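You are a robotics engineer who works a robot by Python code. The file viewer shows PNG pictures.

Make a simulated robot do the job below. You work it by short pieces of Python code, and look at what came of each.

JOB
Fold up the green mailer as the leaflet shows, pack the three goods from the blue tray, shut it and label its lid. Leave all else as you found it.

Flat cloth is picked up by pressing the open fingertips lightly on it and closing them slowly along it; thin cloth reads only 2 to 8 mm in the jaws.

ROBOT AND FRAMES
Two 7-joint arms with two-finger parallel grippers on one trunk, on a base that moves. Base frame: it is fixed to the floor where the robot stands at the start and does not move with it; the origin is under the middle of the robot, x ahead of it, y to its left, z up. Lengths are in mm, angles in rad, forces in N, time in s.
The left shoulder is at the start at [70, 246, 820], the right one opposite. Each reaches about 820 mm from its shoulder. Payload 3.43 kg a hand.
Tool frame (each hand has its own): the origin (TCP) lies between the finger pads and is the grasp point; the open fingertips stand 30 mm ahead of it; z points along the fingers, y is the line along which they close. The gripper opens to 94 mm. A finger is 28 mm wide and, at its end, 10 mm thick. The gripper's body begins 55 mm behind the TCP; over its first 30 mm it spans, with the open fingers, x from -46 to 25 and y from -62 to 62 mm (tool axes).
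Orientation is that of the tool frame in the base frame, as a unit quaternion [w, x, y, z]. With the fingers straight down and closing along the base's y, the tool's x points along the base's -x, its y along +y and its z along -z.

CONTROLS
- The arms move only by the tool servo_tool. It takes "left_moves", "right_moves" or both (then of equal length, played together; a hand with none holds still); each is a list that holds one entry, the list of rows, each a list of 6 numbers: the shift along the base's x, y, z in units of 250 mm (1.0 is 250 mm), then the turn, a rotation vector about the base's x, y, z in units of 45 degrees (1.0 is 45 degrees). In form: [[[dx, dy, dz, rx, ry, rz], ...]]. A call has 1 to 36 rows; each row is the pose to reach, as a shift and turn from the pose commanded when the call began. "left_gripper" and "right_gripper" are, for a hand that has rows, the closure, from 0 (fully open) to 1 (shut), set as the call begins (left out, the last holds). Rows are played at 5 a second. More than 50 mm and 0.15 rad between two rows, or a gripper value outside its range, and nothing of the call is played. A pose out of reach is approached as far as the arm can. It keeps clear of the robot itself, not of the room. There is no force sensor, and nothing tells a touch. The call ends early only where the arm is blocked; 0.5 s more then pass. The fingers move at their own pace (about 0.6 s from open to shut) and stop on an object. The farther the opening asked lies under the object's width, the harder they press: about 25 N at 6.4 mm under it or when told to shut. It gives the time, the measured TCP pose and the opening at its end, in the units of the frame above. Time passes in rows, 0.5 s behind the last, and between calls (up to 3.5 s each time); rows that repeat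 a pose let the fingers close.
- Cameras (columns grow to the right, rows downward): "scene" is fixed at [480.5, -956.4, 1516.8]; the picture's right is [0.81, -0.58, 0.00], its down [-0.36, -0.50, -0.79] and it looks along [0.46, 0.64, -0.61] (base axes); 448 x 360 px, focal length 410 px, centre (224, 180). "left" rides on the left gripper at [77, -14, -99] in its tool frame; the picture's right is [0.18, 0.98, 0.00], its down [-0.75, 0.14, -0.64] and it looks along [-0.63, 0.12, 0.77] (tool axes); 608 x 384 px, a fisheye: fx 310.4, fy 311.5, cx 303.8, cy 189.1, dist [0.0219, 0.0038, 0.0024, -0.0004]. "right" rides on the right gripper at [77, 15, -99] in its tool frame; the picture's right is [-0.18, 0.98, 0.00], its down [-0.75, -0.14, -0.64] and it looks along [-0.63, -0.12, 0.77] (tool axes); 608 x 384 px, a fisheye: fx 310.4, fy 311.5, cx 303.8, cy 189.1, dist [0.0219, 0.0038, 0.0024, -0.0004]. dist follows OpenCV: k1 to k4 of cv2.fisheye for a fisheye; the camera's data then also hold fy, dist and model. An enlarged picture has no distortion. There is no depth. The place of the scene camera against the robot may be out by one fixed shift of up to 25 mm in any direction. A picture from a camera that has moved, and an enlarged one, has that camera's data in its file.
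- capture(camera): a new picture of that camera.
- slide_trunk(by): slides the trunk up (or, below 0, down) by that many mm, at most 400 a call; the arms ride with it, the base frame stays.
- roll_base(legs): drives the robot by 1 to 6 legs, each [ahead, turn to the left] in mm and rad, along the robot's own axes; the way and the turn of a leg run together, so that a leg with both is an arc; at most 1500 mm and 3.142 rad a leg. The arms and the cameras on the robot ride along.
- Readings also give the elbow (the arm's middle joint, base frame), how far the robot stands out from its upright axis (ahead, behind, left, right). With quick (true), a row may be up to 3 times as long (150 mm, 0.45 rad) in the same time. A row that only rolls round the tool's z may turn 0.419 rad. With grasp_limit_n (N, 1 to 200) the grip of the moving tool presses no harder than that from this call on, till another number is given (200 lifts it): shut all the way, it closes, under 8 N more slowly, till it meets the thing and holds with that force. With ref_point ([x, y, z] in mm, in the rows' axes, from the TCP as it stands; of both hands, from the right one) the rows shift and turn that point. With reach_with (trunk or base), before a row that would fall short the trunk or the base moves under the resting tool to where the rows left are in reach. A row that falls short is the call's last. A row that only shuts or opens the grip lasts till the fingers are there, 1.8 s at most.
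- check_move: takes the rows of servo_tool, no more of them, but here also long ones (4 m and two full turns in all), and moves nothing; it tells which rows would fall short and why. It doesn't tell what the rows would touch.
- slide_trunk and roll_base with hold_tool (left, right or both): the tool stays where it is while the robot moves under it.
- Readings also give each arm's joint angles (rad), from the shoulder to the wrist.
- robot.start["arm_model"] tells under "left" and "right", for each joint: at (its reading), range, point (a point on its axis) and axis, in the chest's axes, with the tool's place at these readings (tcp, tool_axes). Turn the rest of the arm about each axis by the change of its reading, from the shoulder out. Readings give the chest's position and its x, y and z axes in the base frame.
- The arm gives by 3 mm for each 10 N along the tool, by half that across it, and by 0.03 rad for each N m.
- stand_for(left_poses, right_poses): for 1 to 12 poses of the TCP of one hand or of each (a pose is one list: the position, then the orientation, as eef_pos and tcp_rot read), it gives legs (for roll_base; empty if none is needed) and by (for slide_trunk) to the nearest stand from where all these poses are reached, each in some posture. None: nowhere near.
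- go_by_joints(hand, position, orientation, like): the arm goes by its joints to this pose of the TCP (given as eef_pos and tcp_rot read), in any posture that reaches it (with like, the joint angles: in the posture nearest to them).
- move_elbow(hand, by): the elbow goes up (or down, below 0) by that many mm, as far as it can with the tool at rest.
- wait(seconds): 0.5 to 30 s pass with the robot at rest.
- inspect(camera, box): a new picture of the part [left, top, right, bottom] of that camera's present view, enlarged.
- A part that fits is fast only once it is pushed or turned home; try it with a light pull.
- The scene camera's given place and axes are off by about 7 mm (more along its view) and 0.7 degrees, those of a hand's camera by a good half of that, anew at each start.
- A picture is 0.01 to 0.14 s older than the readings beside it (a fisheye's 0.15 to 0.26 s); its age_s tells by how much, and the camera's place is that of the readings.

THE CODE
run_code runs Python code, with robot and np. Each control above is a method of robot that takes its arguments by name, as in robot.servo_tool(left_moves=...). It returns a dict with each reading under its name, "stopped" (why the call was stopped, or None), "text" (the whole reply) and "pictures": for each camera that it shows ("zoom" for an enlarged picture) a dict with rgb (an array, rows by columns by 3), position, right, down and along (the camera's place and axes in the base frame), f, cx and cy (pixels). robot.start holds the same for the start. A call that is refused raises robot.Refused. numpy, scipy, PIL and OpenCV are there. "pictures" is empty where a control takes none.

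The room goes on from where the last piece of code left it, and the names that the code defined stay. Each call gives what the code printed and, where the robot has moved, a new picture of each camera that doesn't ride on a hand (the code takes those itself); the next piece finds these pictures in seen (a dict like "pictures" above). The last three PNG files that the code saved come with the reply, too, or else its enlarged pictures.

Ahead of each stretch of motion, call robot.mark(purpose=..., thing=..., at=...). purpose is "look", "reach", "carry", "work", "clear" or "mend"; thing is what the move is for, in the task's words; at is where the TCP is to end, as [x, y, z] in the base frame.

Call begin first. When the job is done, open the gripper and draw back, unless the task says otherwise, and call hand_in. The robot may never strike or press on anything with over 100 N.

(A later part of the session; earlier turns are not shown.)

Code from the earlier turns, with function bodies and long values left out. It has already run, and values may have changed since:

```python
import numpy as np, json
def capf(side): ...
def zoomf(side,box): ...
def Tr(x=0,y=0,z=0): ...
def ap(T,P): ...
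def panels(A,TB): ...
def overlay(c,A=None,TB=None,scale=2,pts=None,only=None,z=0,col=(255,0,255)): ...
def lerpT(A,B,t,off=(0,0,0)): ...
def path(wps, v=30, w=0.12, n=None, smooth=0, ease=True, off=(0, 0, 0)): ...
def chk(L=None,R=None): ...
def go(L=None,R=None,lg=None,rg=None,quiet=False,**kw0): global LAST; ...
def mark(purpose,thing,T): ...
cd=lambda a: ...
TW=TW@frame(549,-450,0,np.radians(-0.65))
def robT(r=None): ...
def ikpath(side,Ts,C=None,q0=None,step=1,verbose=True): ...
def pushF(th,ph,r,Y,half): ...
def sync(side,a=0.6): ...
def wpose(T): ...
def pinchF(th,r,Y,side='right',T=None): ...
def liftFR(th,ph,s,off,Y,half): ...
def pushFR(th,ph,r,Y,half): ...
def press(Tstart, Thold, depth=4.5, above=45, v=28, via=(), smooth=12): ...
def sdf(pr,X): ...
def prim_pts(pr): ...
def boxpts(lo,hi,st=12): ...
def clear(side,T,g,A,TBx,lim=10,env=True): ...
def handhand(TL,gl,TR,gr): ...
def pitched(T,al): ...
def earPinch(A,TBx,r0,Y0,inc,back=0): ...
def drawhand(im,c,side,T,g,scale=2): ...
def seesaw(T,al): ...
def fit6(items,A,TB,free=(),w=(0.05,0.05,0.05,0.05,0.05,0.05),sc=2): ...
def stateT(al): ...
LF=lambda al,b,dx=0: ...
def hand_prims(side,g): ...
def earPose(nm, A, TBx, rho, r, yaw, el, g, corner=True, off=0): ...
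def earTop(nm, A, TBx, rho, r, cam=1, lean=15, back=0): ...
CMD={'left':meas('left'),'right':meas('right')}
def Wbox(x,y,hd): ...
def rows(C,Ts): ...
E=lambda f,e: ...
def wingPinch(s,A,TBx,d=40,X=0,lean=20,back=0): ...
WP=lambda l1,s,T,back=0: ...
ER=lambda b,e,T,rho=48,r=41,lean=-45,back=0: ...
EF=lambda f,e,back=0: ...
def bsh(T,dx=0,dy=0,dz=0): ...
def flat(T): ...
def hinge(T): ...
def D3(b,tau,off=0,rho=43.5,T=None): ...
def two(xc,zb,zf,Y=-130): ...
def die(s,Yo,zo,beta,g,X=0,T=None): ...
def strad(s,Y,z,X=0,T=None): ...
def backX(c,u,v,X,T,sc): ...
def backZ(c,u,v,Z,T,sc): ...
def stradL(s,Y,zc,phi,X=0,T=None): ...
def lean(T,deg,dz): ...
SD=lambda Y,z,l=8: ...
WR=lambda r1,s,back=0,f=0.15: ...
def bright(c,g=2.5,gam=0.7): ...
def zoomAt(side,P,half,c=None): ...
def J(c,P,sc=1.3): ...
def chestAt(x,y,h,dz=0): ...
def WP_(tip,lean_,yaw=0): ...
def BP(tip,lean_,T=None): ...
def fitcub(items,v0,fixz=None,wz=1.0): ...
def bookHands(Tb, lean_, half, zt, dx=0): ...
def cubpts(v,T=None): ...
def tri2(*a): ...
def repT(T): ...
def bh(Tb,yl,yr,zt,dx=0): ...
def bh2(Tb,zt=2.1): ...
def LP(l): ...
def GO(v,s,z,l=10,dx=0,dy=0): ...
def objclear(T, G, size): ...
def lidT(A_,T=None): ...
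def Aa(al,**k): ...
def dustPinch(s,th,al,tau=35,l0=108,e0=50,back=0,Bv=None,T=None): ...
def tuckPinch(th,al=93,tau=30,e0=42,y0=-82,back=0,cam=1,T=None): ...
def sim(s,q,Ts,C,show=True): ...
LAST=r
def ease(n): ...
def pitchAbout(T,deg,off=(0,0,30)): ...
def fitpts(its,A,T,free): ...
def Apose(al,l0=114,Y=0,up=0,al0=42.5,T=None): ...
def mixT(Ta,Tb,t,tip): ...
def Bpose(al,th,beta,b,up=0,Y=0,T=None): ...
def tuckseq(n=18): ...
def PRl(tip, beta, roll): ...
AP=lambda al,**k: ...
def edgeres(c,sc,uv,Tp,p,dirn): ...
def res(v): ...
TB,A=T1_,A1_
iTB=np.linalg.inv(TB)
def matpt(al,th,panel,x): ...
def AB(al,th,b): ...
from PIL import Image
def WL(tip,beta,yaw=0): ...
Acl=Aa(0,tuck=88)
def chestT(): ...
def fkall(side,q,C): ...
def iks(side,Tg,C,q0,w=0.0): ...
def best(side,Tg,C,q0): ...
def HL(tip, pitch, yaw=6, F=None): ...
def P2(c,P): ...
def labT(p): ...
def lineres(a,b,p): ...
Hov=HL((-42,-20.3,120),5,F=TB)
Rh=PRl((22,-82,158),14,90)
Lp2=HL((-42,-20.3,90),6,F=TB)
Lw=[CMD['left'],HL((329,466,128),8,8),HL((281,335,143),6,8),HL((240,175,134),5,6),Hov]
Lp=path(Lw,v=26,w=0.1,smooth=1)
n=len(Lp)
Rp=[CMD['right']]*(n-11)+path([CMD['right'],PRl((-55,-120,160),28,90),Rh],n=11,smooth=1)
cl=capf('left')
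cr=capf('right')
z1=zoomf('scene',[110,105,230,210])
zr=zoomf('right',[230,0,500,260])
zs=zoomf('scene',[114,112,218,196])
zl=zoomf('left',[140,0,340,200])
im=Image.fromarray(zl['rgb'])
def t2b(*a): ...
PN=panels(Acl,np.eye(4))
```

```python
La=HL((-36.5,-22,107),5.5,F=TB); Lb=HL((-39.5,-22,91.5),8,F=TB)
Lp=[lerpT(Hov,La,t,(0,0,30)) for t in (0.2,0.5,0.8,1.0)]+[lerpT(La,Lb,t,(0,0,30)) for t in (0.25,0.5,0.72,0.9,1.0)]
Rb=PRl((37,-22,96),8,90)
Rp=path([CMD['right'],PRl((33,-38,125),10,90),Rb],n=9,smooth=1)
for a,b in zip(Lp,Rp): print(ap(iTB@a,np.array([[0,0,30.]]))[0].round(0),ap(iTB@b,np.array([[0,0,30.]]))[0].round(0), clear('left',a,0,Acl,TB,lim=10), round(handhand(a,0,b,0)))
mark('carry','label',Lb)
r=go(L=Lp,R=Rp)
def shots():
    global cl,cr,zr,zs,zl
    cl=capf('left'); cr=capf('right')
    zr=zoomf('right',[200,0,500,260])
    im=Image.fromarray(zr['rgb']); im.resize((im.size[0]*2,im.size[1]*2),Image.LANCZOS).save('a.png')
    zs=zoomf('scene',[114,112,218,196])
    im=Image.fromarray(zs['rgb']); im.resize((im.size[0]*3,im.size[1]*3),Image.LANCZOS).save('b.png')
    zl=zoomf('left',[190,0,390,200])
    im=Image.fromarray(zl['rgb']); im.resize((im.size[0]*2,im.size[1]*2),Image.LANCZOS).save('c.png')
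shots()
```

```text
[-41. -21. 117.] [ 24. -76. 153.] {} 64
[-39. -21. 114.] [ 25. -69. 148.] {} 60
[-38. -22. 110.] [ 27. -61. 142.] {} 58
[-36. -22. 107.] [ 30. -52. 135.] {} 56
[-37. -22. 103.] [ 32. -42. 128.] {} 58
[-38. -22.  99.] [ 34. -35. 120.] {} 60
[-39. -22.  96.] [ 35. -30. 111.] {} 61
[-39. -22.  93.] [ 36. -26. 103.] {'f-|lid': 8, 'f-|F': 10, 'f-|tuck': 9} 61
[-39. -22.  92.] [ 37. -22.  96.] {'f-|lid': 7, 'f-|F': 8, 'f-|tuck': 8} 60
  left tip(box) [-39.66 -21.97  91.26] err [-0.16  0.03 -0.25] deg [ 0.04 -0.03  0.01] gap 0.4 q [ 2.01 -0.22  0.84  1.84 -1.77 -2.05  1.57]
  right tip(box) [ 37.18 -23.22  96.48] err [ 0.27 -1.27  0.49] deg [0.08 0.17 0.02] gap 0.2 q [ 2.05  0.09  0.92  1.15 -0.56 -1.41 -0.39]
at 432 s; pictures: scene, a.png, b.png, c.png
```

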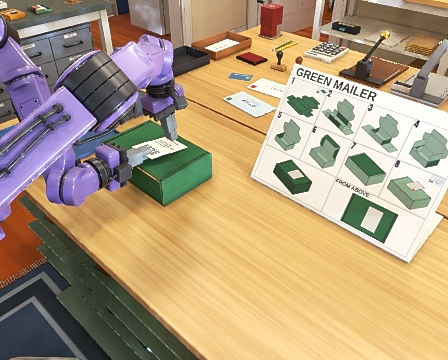

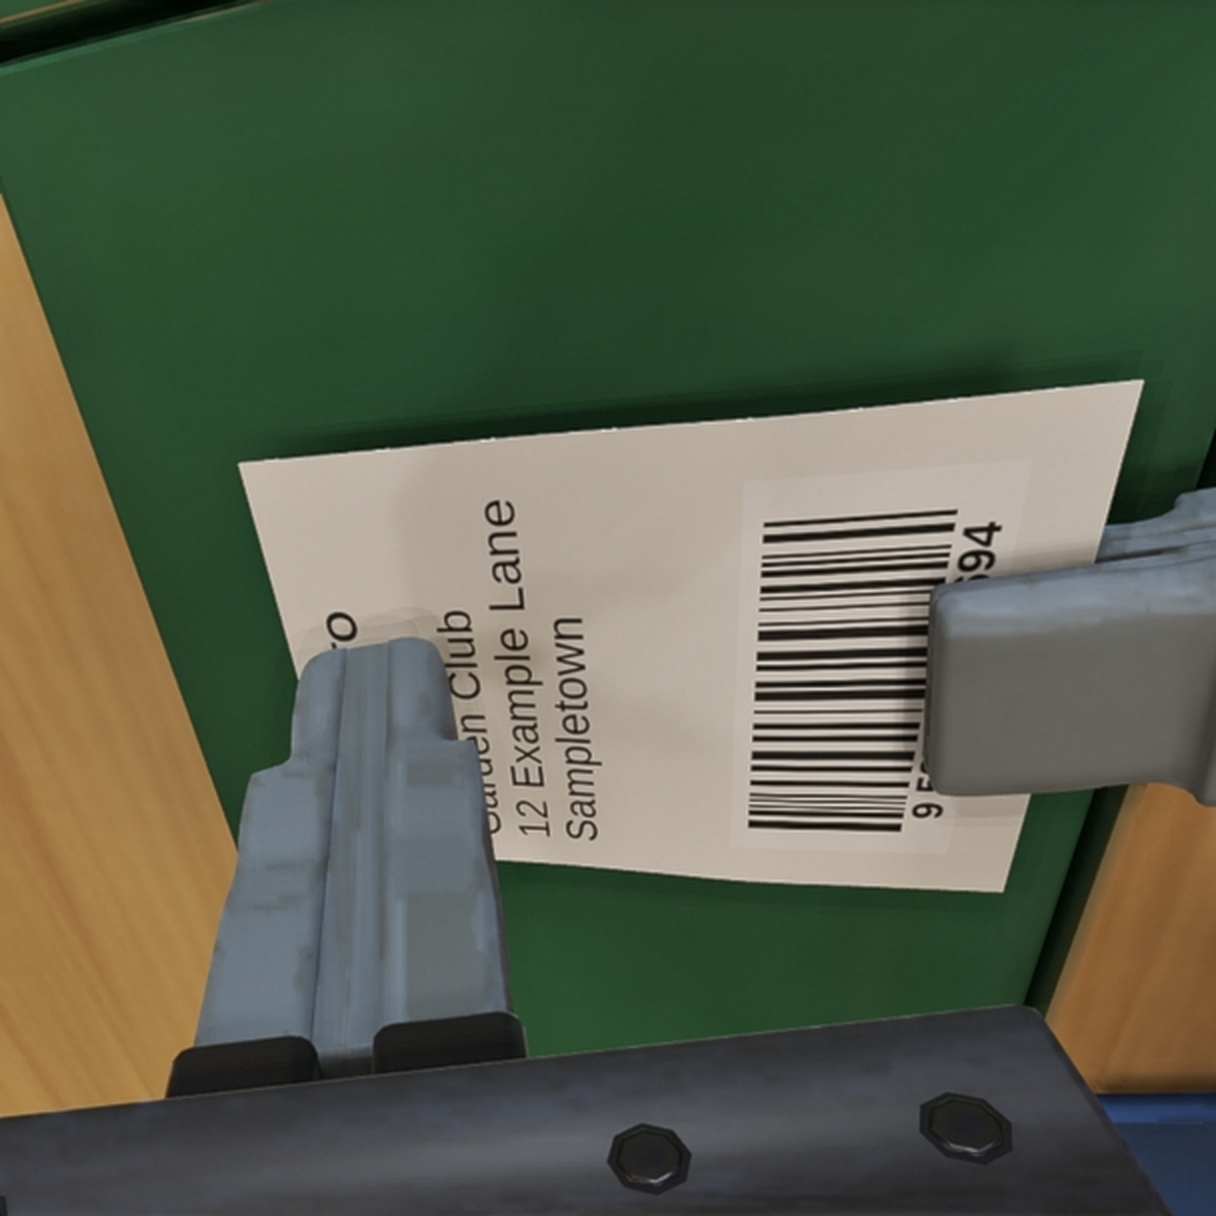

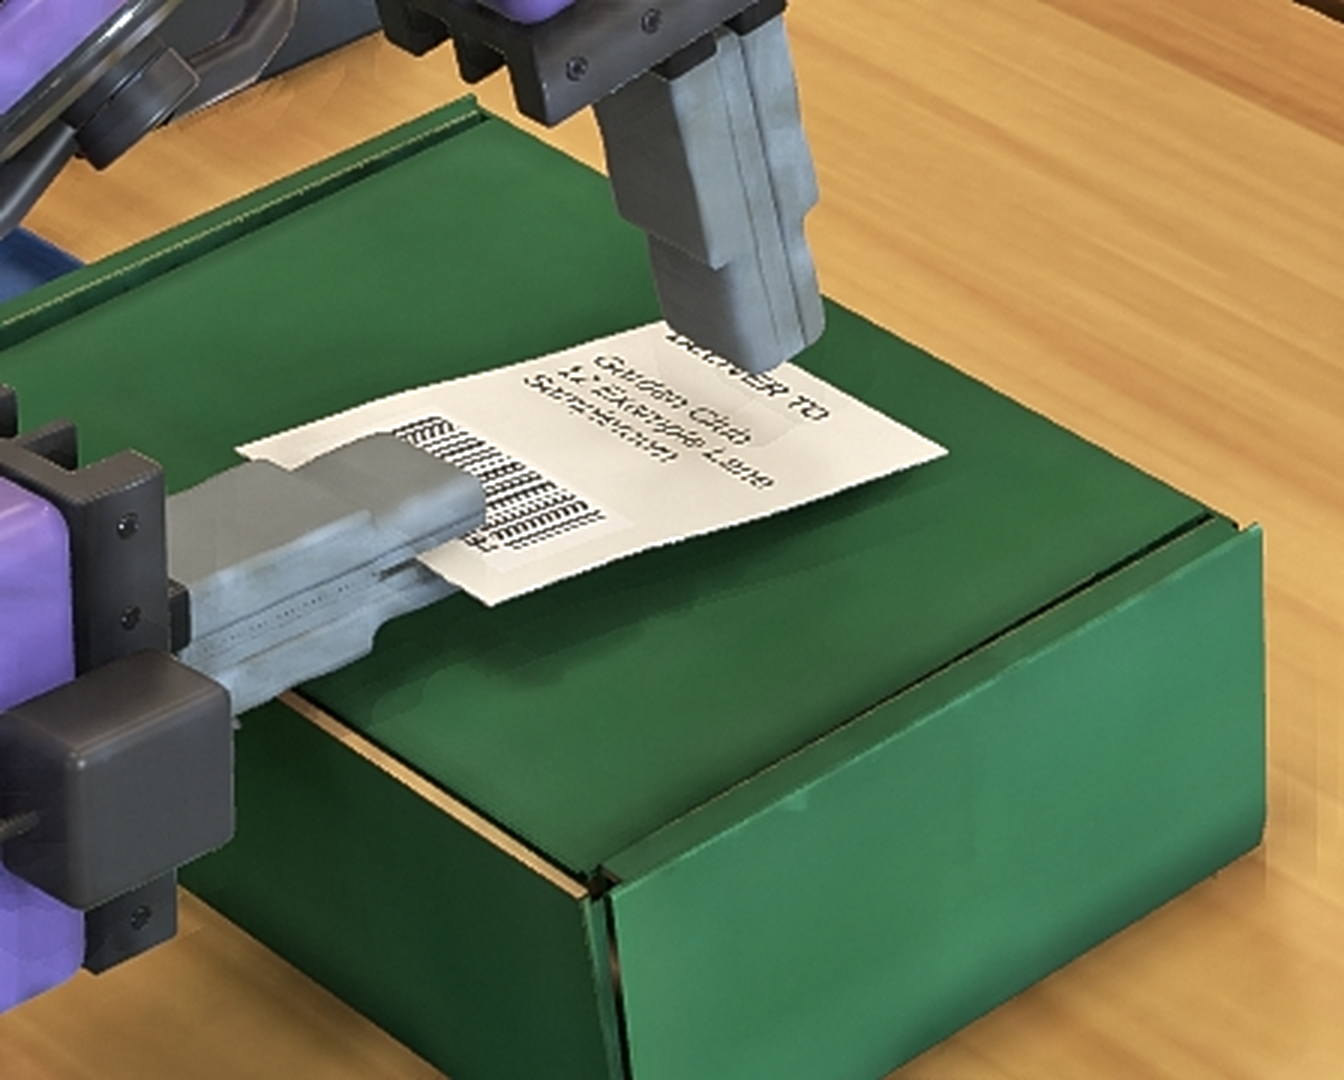

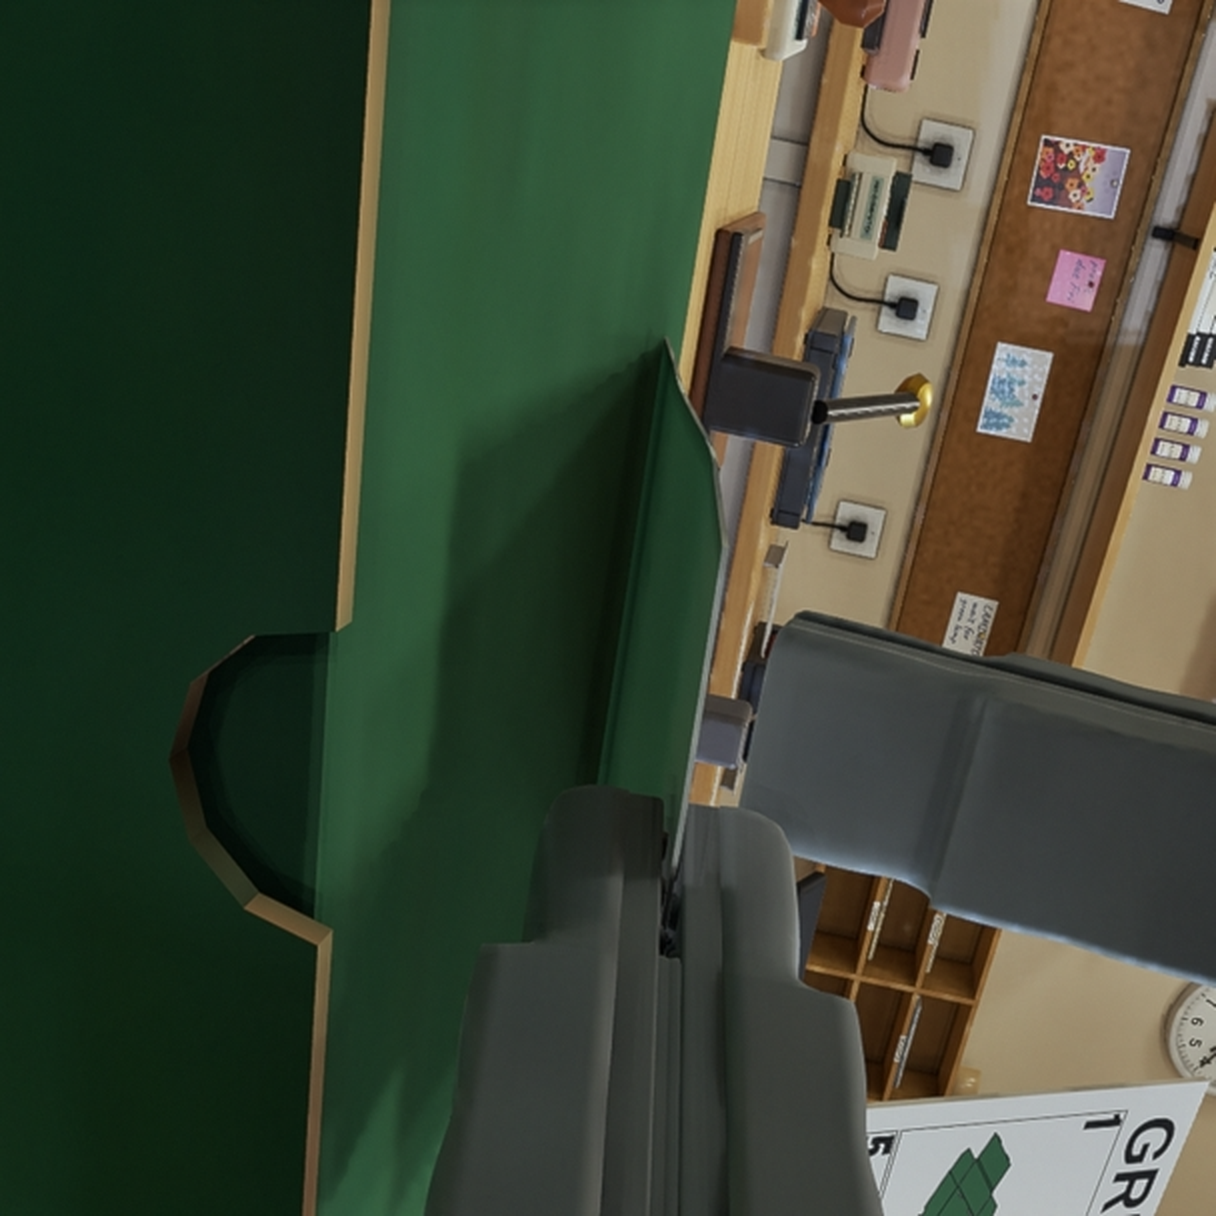

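```python
print('scene BR',backZ(zs,948,453,75.3,TB,3),'lid RB',backZ(zs,1207,519,74.7,TB,3),'lid RF',backZ(zs,585,876,74.7,TB,3),'lid LB',backZ(zs,480,122,74.7,TB,3))
print('scene FR,FL',backZ(zs,491,606,95,TB,3),backZ(zs,234,448,95,TB,3))
for z in (72,75):
    print(z,'right BR',backZ(zr,238,463,z+.5,TB,2),'far edge',backZ(zr,298,678,z+.5,TB,2),'lid back edge',backZ(zr,6,195,z,TB,2),backZ(zr,238,850,z,TB,2),'lid right edge',backZ(zr,2,75,z,TB,2),backZ(zr,265,2,z,TB,2))
print('FR',t2b((zr,2,1144,379),(zs,3,491,606)),'FL',t2b((zr,2,1003,892),(zs,3,234,448)),'BR',t2b((zr,2,238,463),(zs,3,948,453)))
print('left BL',backZ(zl,667,338,75,TB,2),backX(zl,667,338,56,TB,2) if True else 0)
```

```text
scene BR [ 54.2  -61.21  75.3 ] lid RB [  73.66 -113.56   74.7 ] lid RF [ -80.94 -115.04   74.7 ] lid LB [ 72.96 108.39  74.7 ]
scene FR,FL [-57.15 -62.25  95.  ] [-57.88  14.02  95.  ]
72 right BR [ 57.05 -58.12  72.5 ] far edge [ 56.96 -20.96  72.5 ] lid back edge [ 78.73 -96.02  72.  ] [79.79 17.25 72.  ] lid right edge [  73.61 -107.7    72.  ] [  38.87 -108.04   72.  ]
75 right BR [ 55.96 -58.99  75.5 ] far edge [ 55.87 -22.59  75.5 ] lid back edge [ 77.21 -96.13  75.  ] [78.25 14.85 75.  ] lid right edge [  72.19 -107.57   75.  ] [  38.15 -107.9    75.  ]
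FR (array([-55.1, -58.8,  92.5]), array([0.3, 0.3])) FL (array([-55.6,  17.8,  92.3]), array([0.1, 0.1])) BR (array([ 56.9, -58.2,  72.6]), array([0.1, 0.1]))
left BL [42.69 18.87 75.  ] [56.   17.37 73.45]
at 432 s; pictures: none, as the robot has not moved
```

```python
Rc=PRl((39,-20.5,70.5),3,90)
Rp=[lerpT(CMD['right'],PRl((38.5,-20.5,80),3,90),t,(0,0,30)) for t in (0.35,0.72,1.0)]+[PRl((38.7,-20.5,z),3,90) for z in (76.5,73.5,70.5)]
mark('work','label',Rp[-1])
r=go(R=Rp)
shots()
```

```text
left tip(box) [-39.91 -22.23  91.46] err [-0.41 -0.23 -0.05] deg [ 0.04 -0.03  0.01] gap 0.4 q [ 2.01 -0.22  0.84  1.84 -1.78 -2.05  1.57]
  right tip(box) [ 38.03 -22.25  73.45] err [-0.81 -1.84  2.94] deg [ 0.19 -0.27 -0.08] gap 0.2 q [ 1.97  0.04  0.92  1.02 -0.48 -1.5  -0.43]
at 433 s; pictures: scene, a.png, b.png, c.png
```

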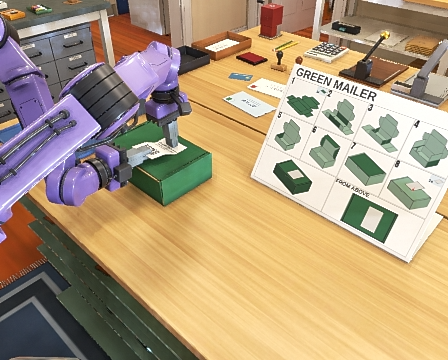

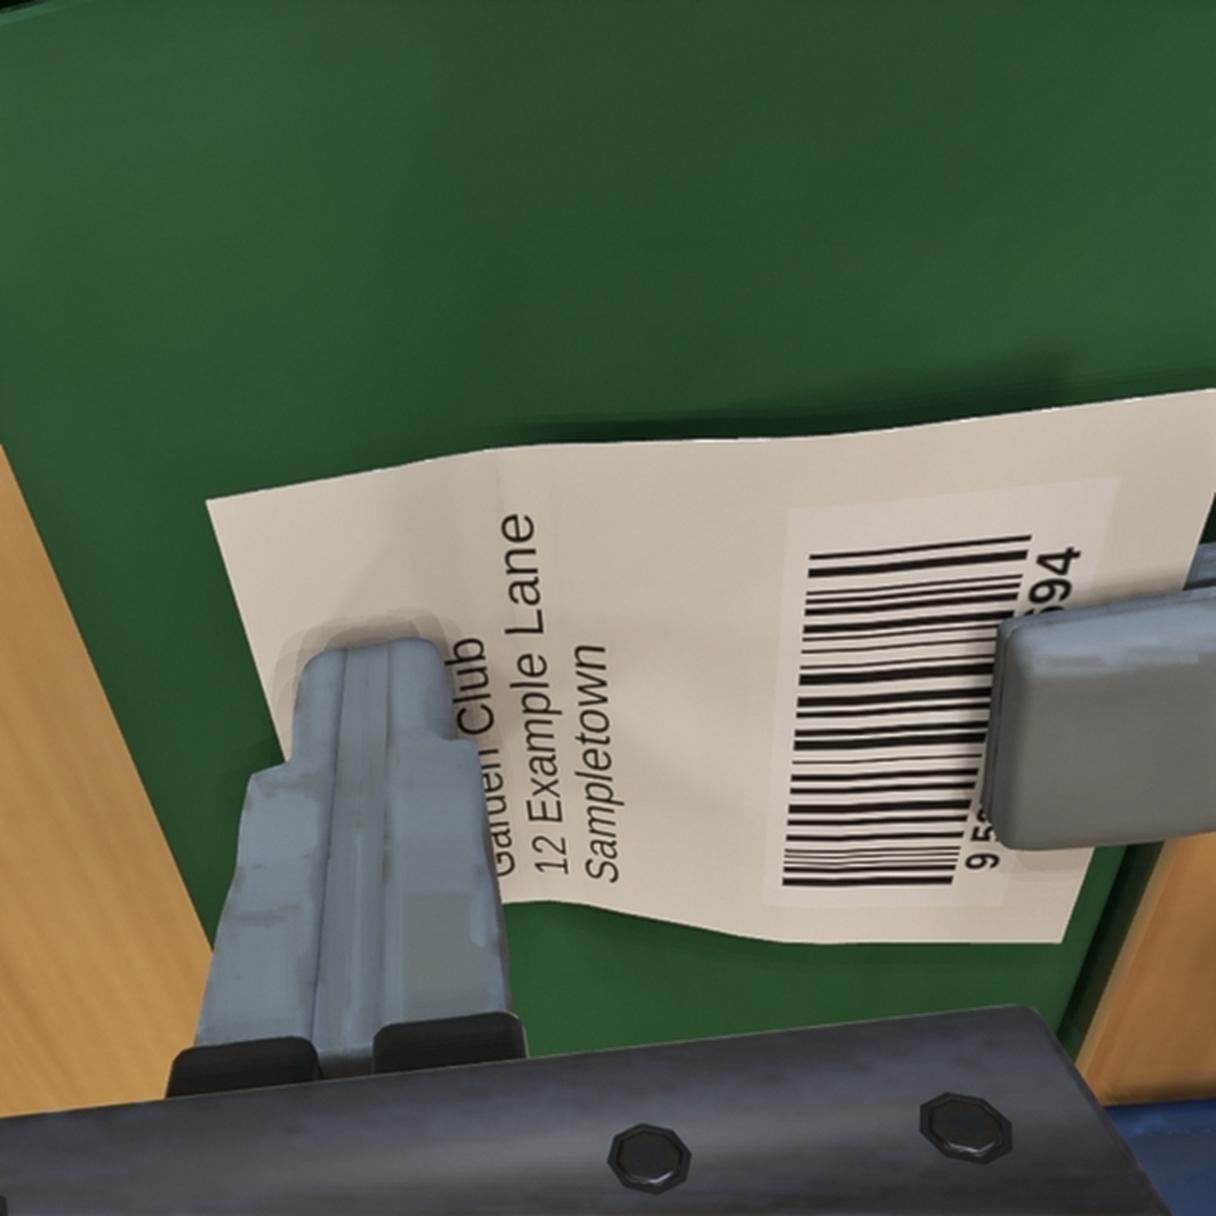

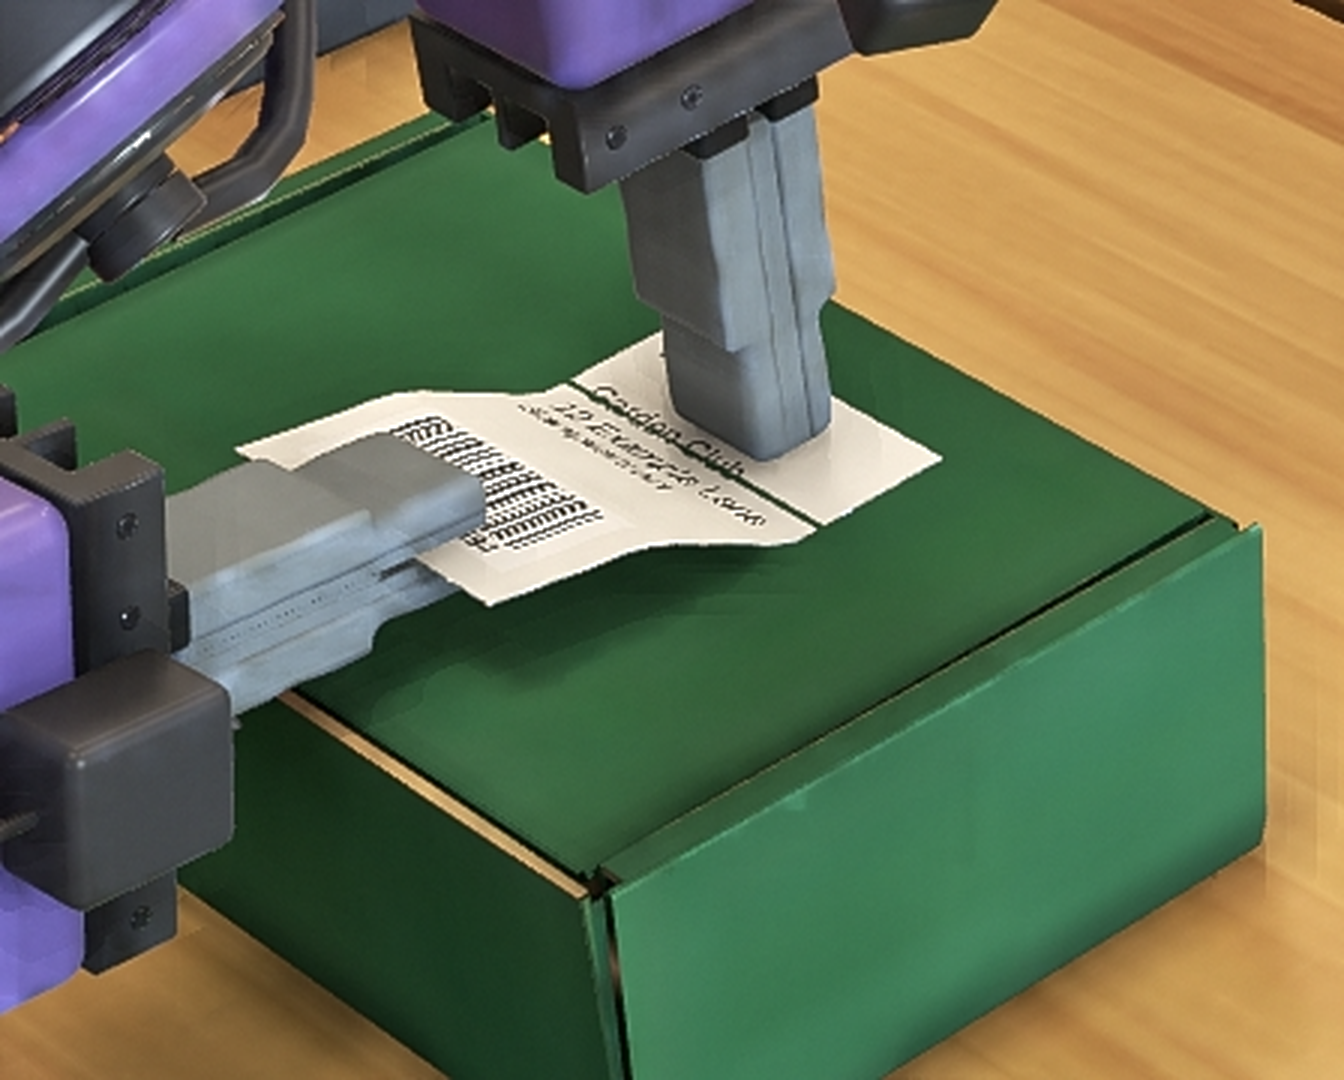

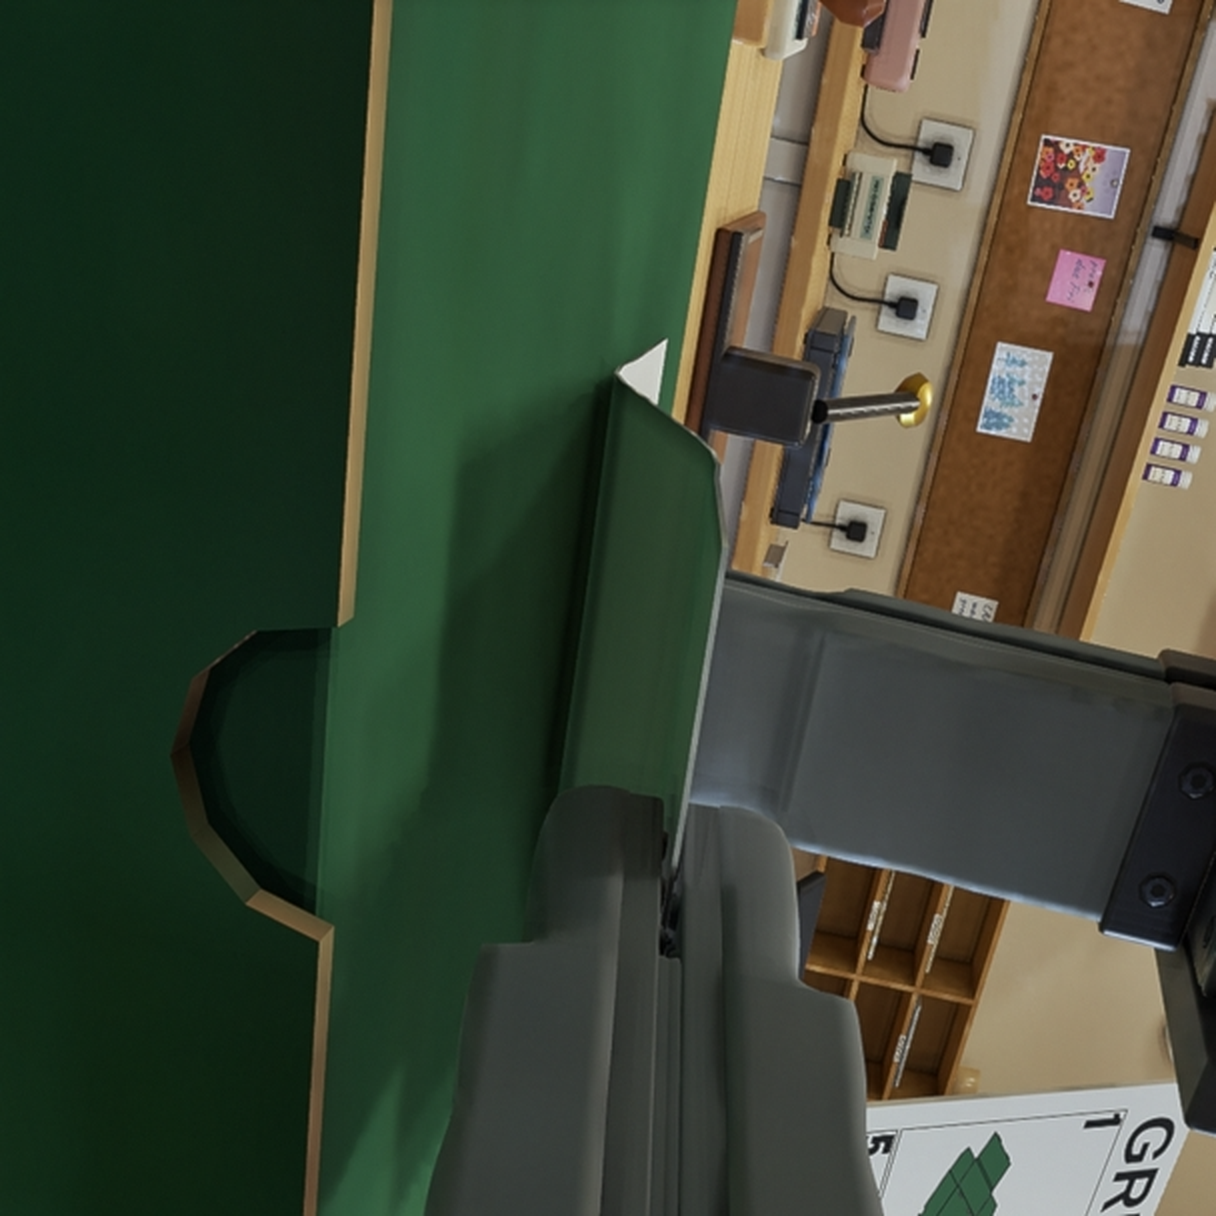

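```python
Lb=CMD['left']
Lc=Lb@Tr(0,0,-30) if False else Lb.copy()
Lc[:3,3]=Lb[:3,3]-30*Lb[:3,2]
Ld=HL((-108,-12,108),10,F=TB)
Lp=[lerpT(Lb,Lc,t,(0,0,30)) for t in (0.15,0.42,0.72,1.0)]+[lerpT(Lc,Ld,t,(0,0,30)) for t in (0.35,0.72,1.0)]
for a in Lp: print(ap(iTB@a,np.array([[0,0,30.]]))[0].round(0), clear('left',a,8,Acl,TB,lim=10))
r=chk(L=Lp)
if 'every row is in reach' in r['text']:
    mark('clear','label',Ld)
    go(L=[Lb],lg=8)
    go(L=Lp)
    shots()
```

```text
[-44. -22.  92.] {'f-|F': 4, 'f-|lid': 4, 'f-|tuck': 4}
[-52. -23.  93.] {'f-|F': 5, 'f-|lid': 5, 'f-|tuck': 8}
[-61. -24.  94.] {'f-|F': 8, 'f-|lid': 6, 'f-|tuck': 8}
[-69. -25.  96.] {'f-|F': 8, 'f-|lid': 7, 'f-|tuck': 8}
[-83. -21. 100.] {}
[-97. -16. 105.] {}
[-108.  -12.  108.] {}
check: every row is in reach
  left tip(box) [-39.01 -23.41  92.36] err [ 0.49 -1.42  0.85] deg [ 0.04 -0.03  0.01] gap 8.7 q [ 2.01 -0.22  0.84  1.84 -1.78 -2.05  1.57]
  right tip(box) [ 38.04 -22.25  73.35] err [-0.81 -1.84  2.84] deg [ 0.19 -0.27 -0.16] gap 0.2 q [ 1.97  0.04  0.92  1.02 -0.48 -1.5  -0.43]
  left tip(box) [-107.88  -11.69  108.49] err [0.12 0.37 0.52] deg [ 0.28  0.09 -0.16] gap 8.7 q [ 2.06 -0.2   0.96  2.05 -1.54 -2.29  1.75]
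  right tip(box) [ 37.95 -22.13  73.05] err [-0.89 -1.73  2.54] deg [ 0.19 -0.27 -0.08] gap 0.2 q [ 1.96  0.04  0.92  1.02 -0.48 -1.5  -0.43]
at 437 s; pictures: scene, a.png, b.png, c.png
```

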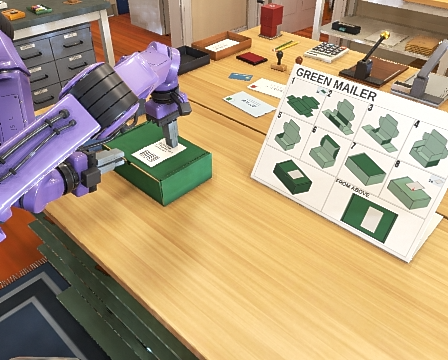

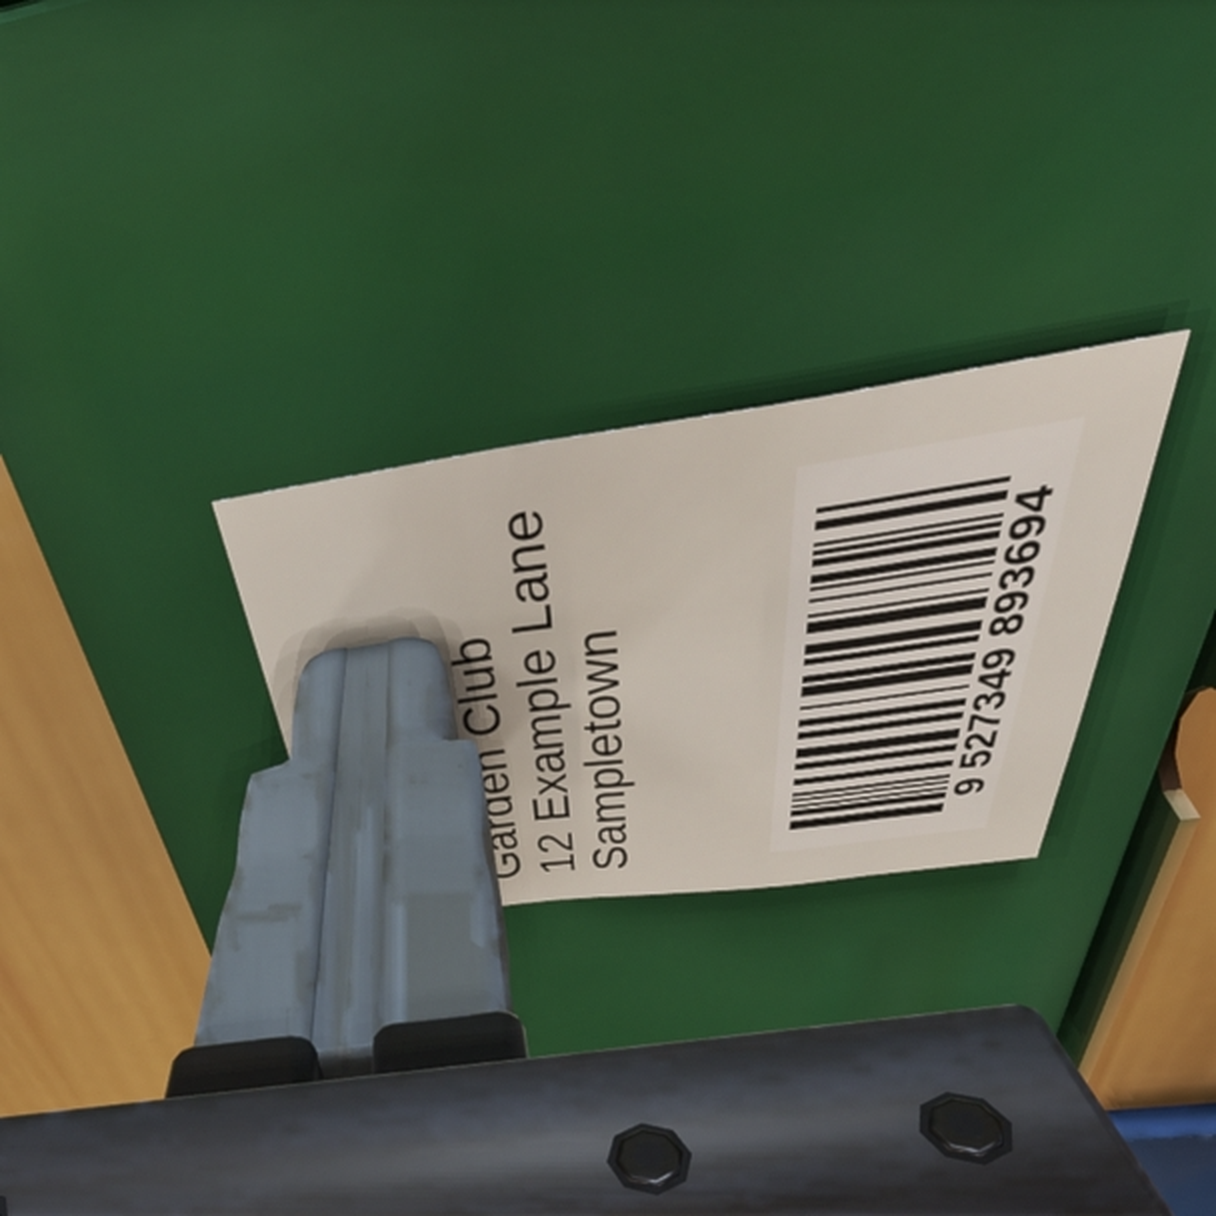

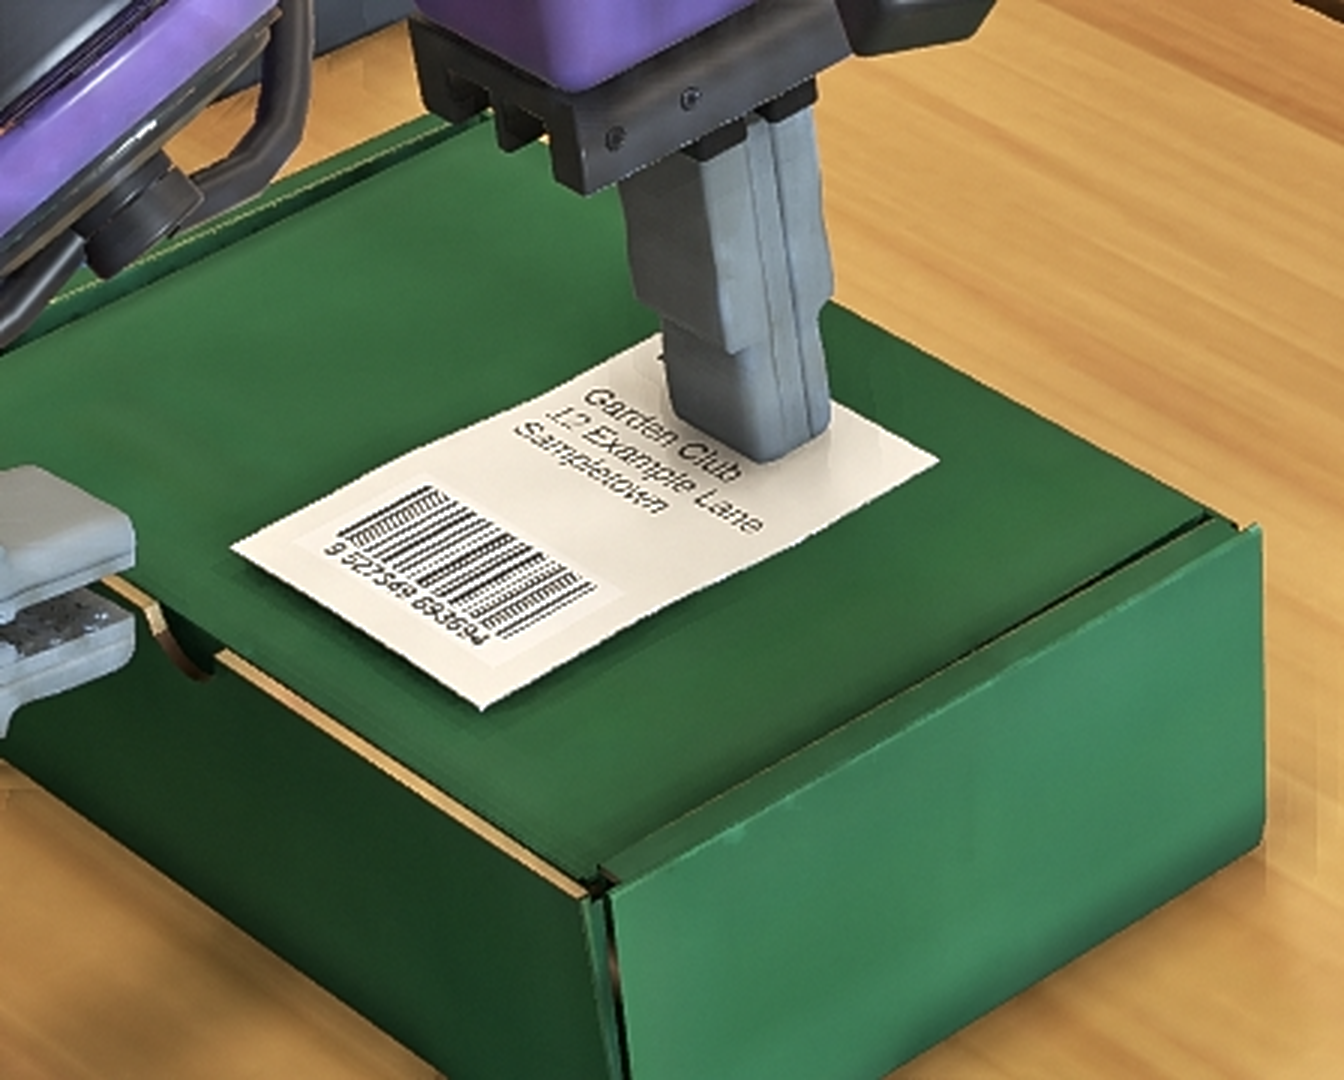

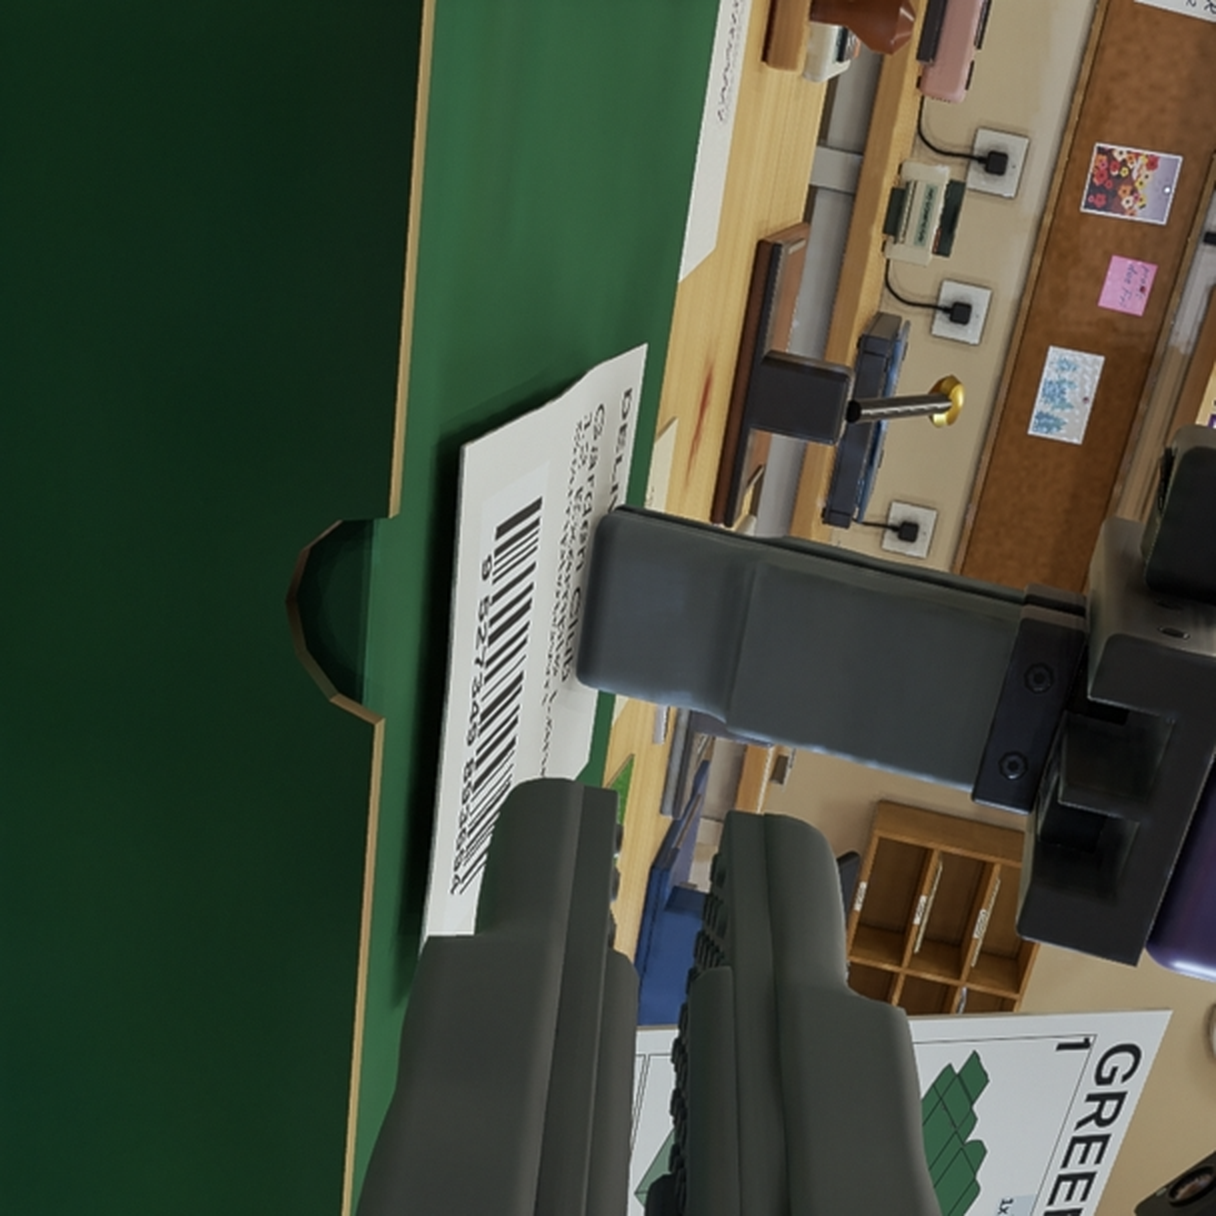

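```python
pts=[(38.7,69),(38.7,75),(36,82),(19,85),(2,82),(0,76),(0,71.5),(0,68),(0,67.6),(0,74),(-2,82),(-19,85),(-36,82),(-38,76),(-38,71),(-38,67.5),(-38,66.6)]
Rp=[PRl((x,-19.5,z),3,90) for x,z in pts]
print(min(handhand(CMD['left'],8,b,0) for b in Rp))
mark('work','label',Rp[-1])
r=go(R=Rp)
shots()
```

```text
29
  left tip(box) [-108.25  -11.73  108.75] err [-0.27  0.44  0.72] deg [ 0.37 -0.02 -0.4 ] gap 8.7 q [ 2.07 -0.2   0.96  2.05 -1.54 -2.29  1.74]
  right tip(box) [-37.58 -21.16  71.85] err [ 0.19 -1.75  5.24] deg [ 0.17 -0.43 -0.08] gap 0.2 q [ 2.15  0.17  0.88  1.47 -0.56 -1.31 -0.29]
at 440 s; pictures: scene, a.png, b.png, c.png
```

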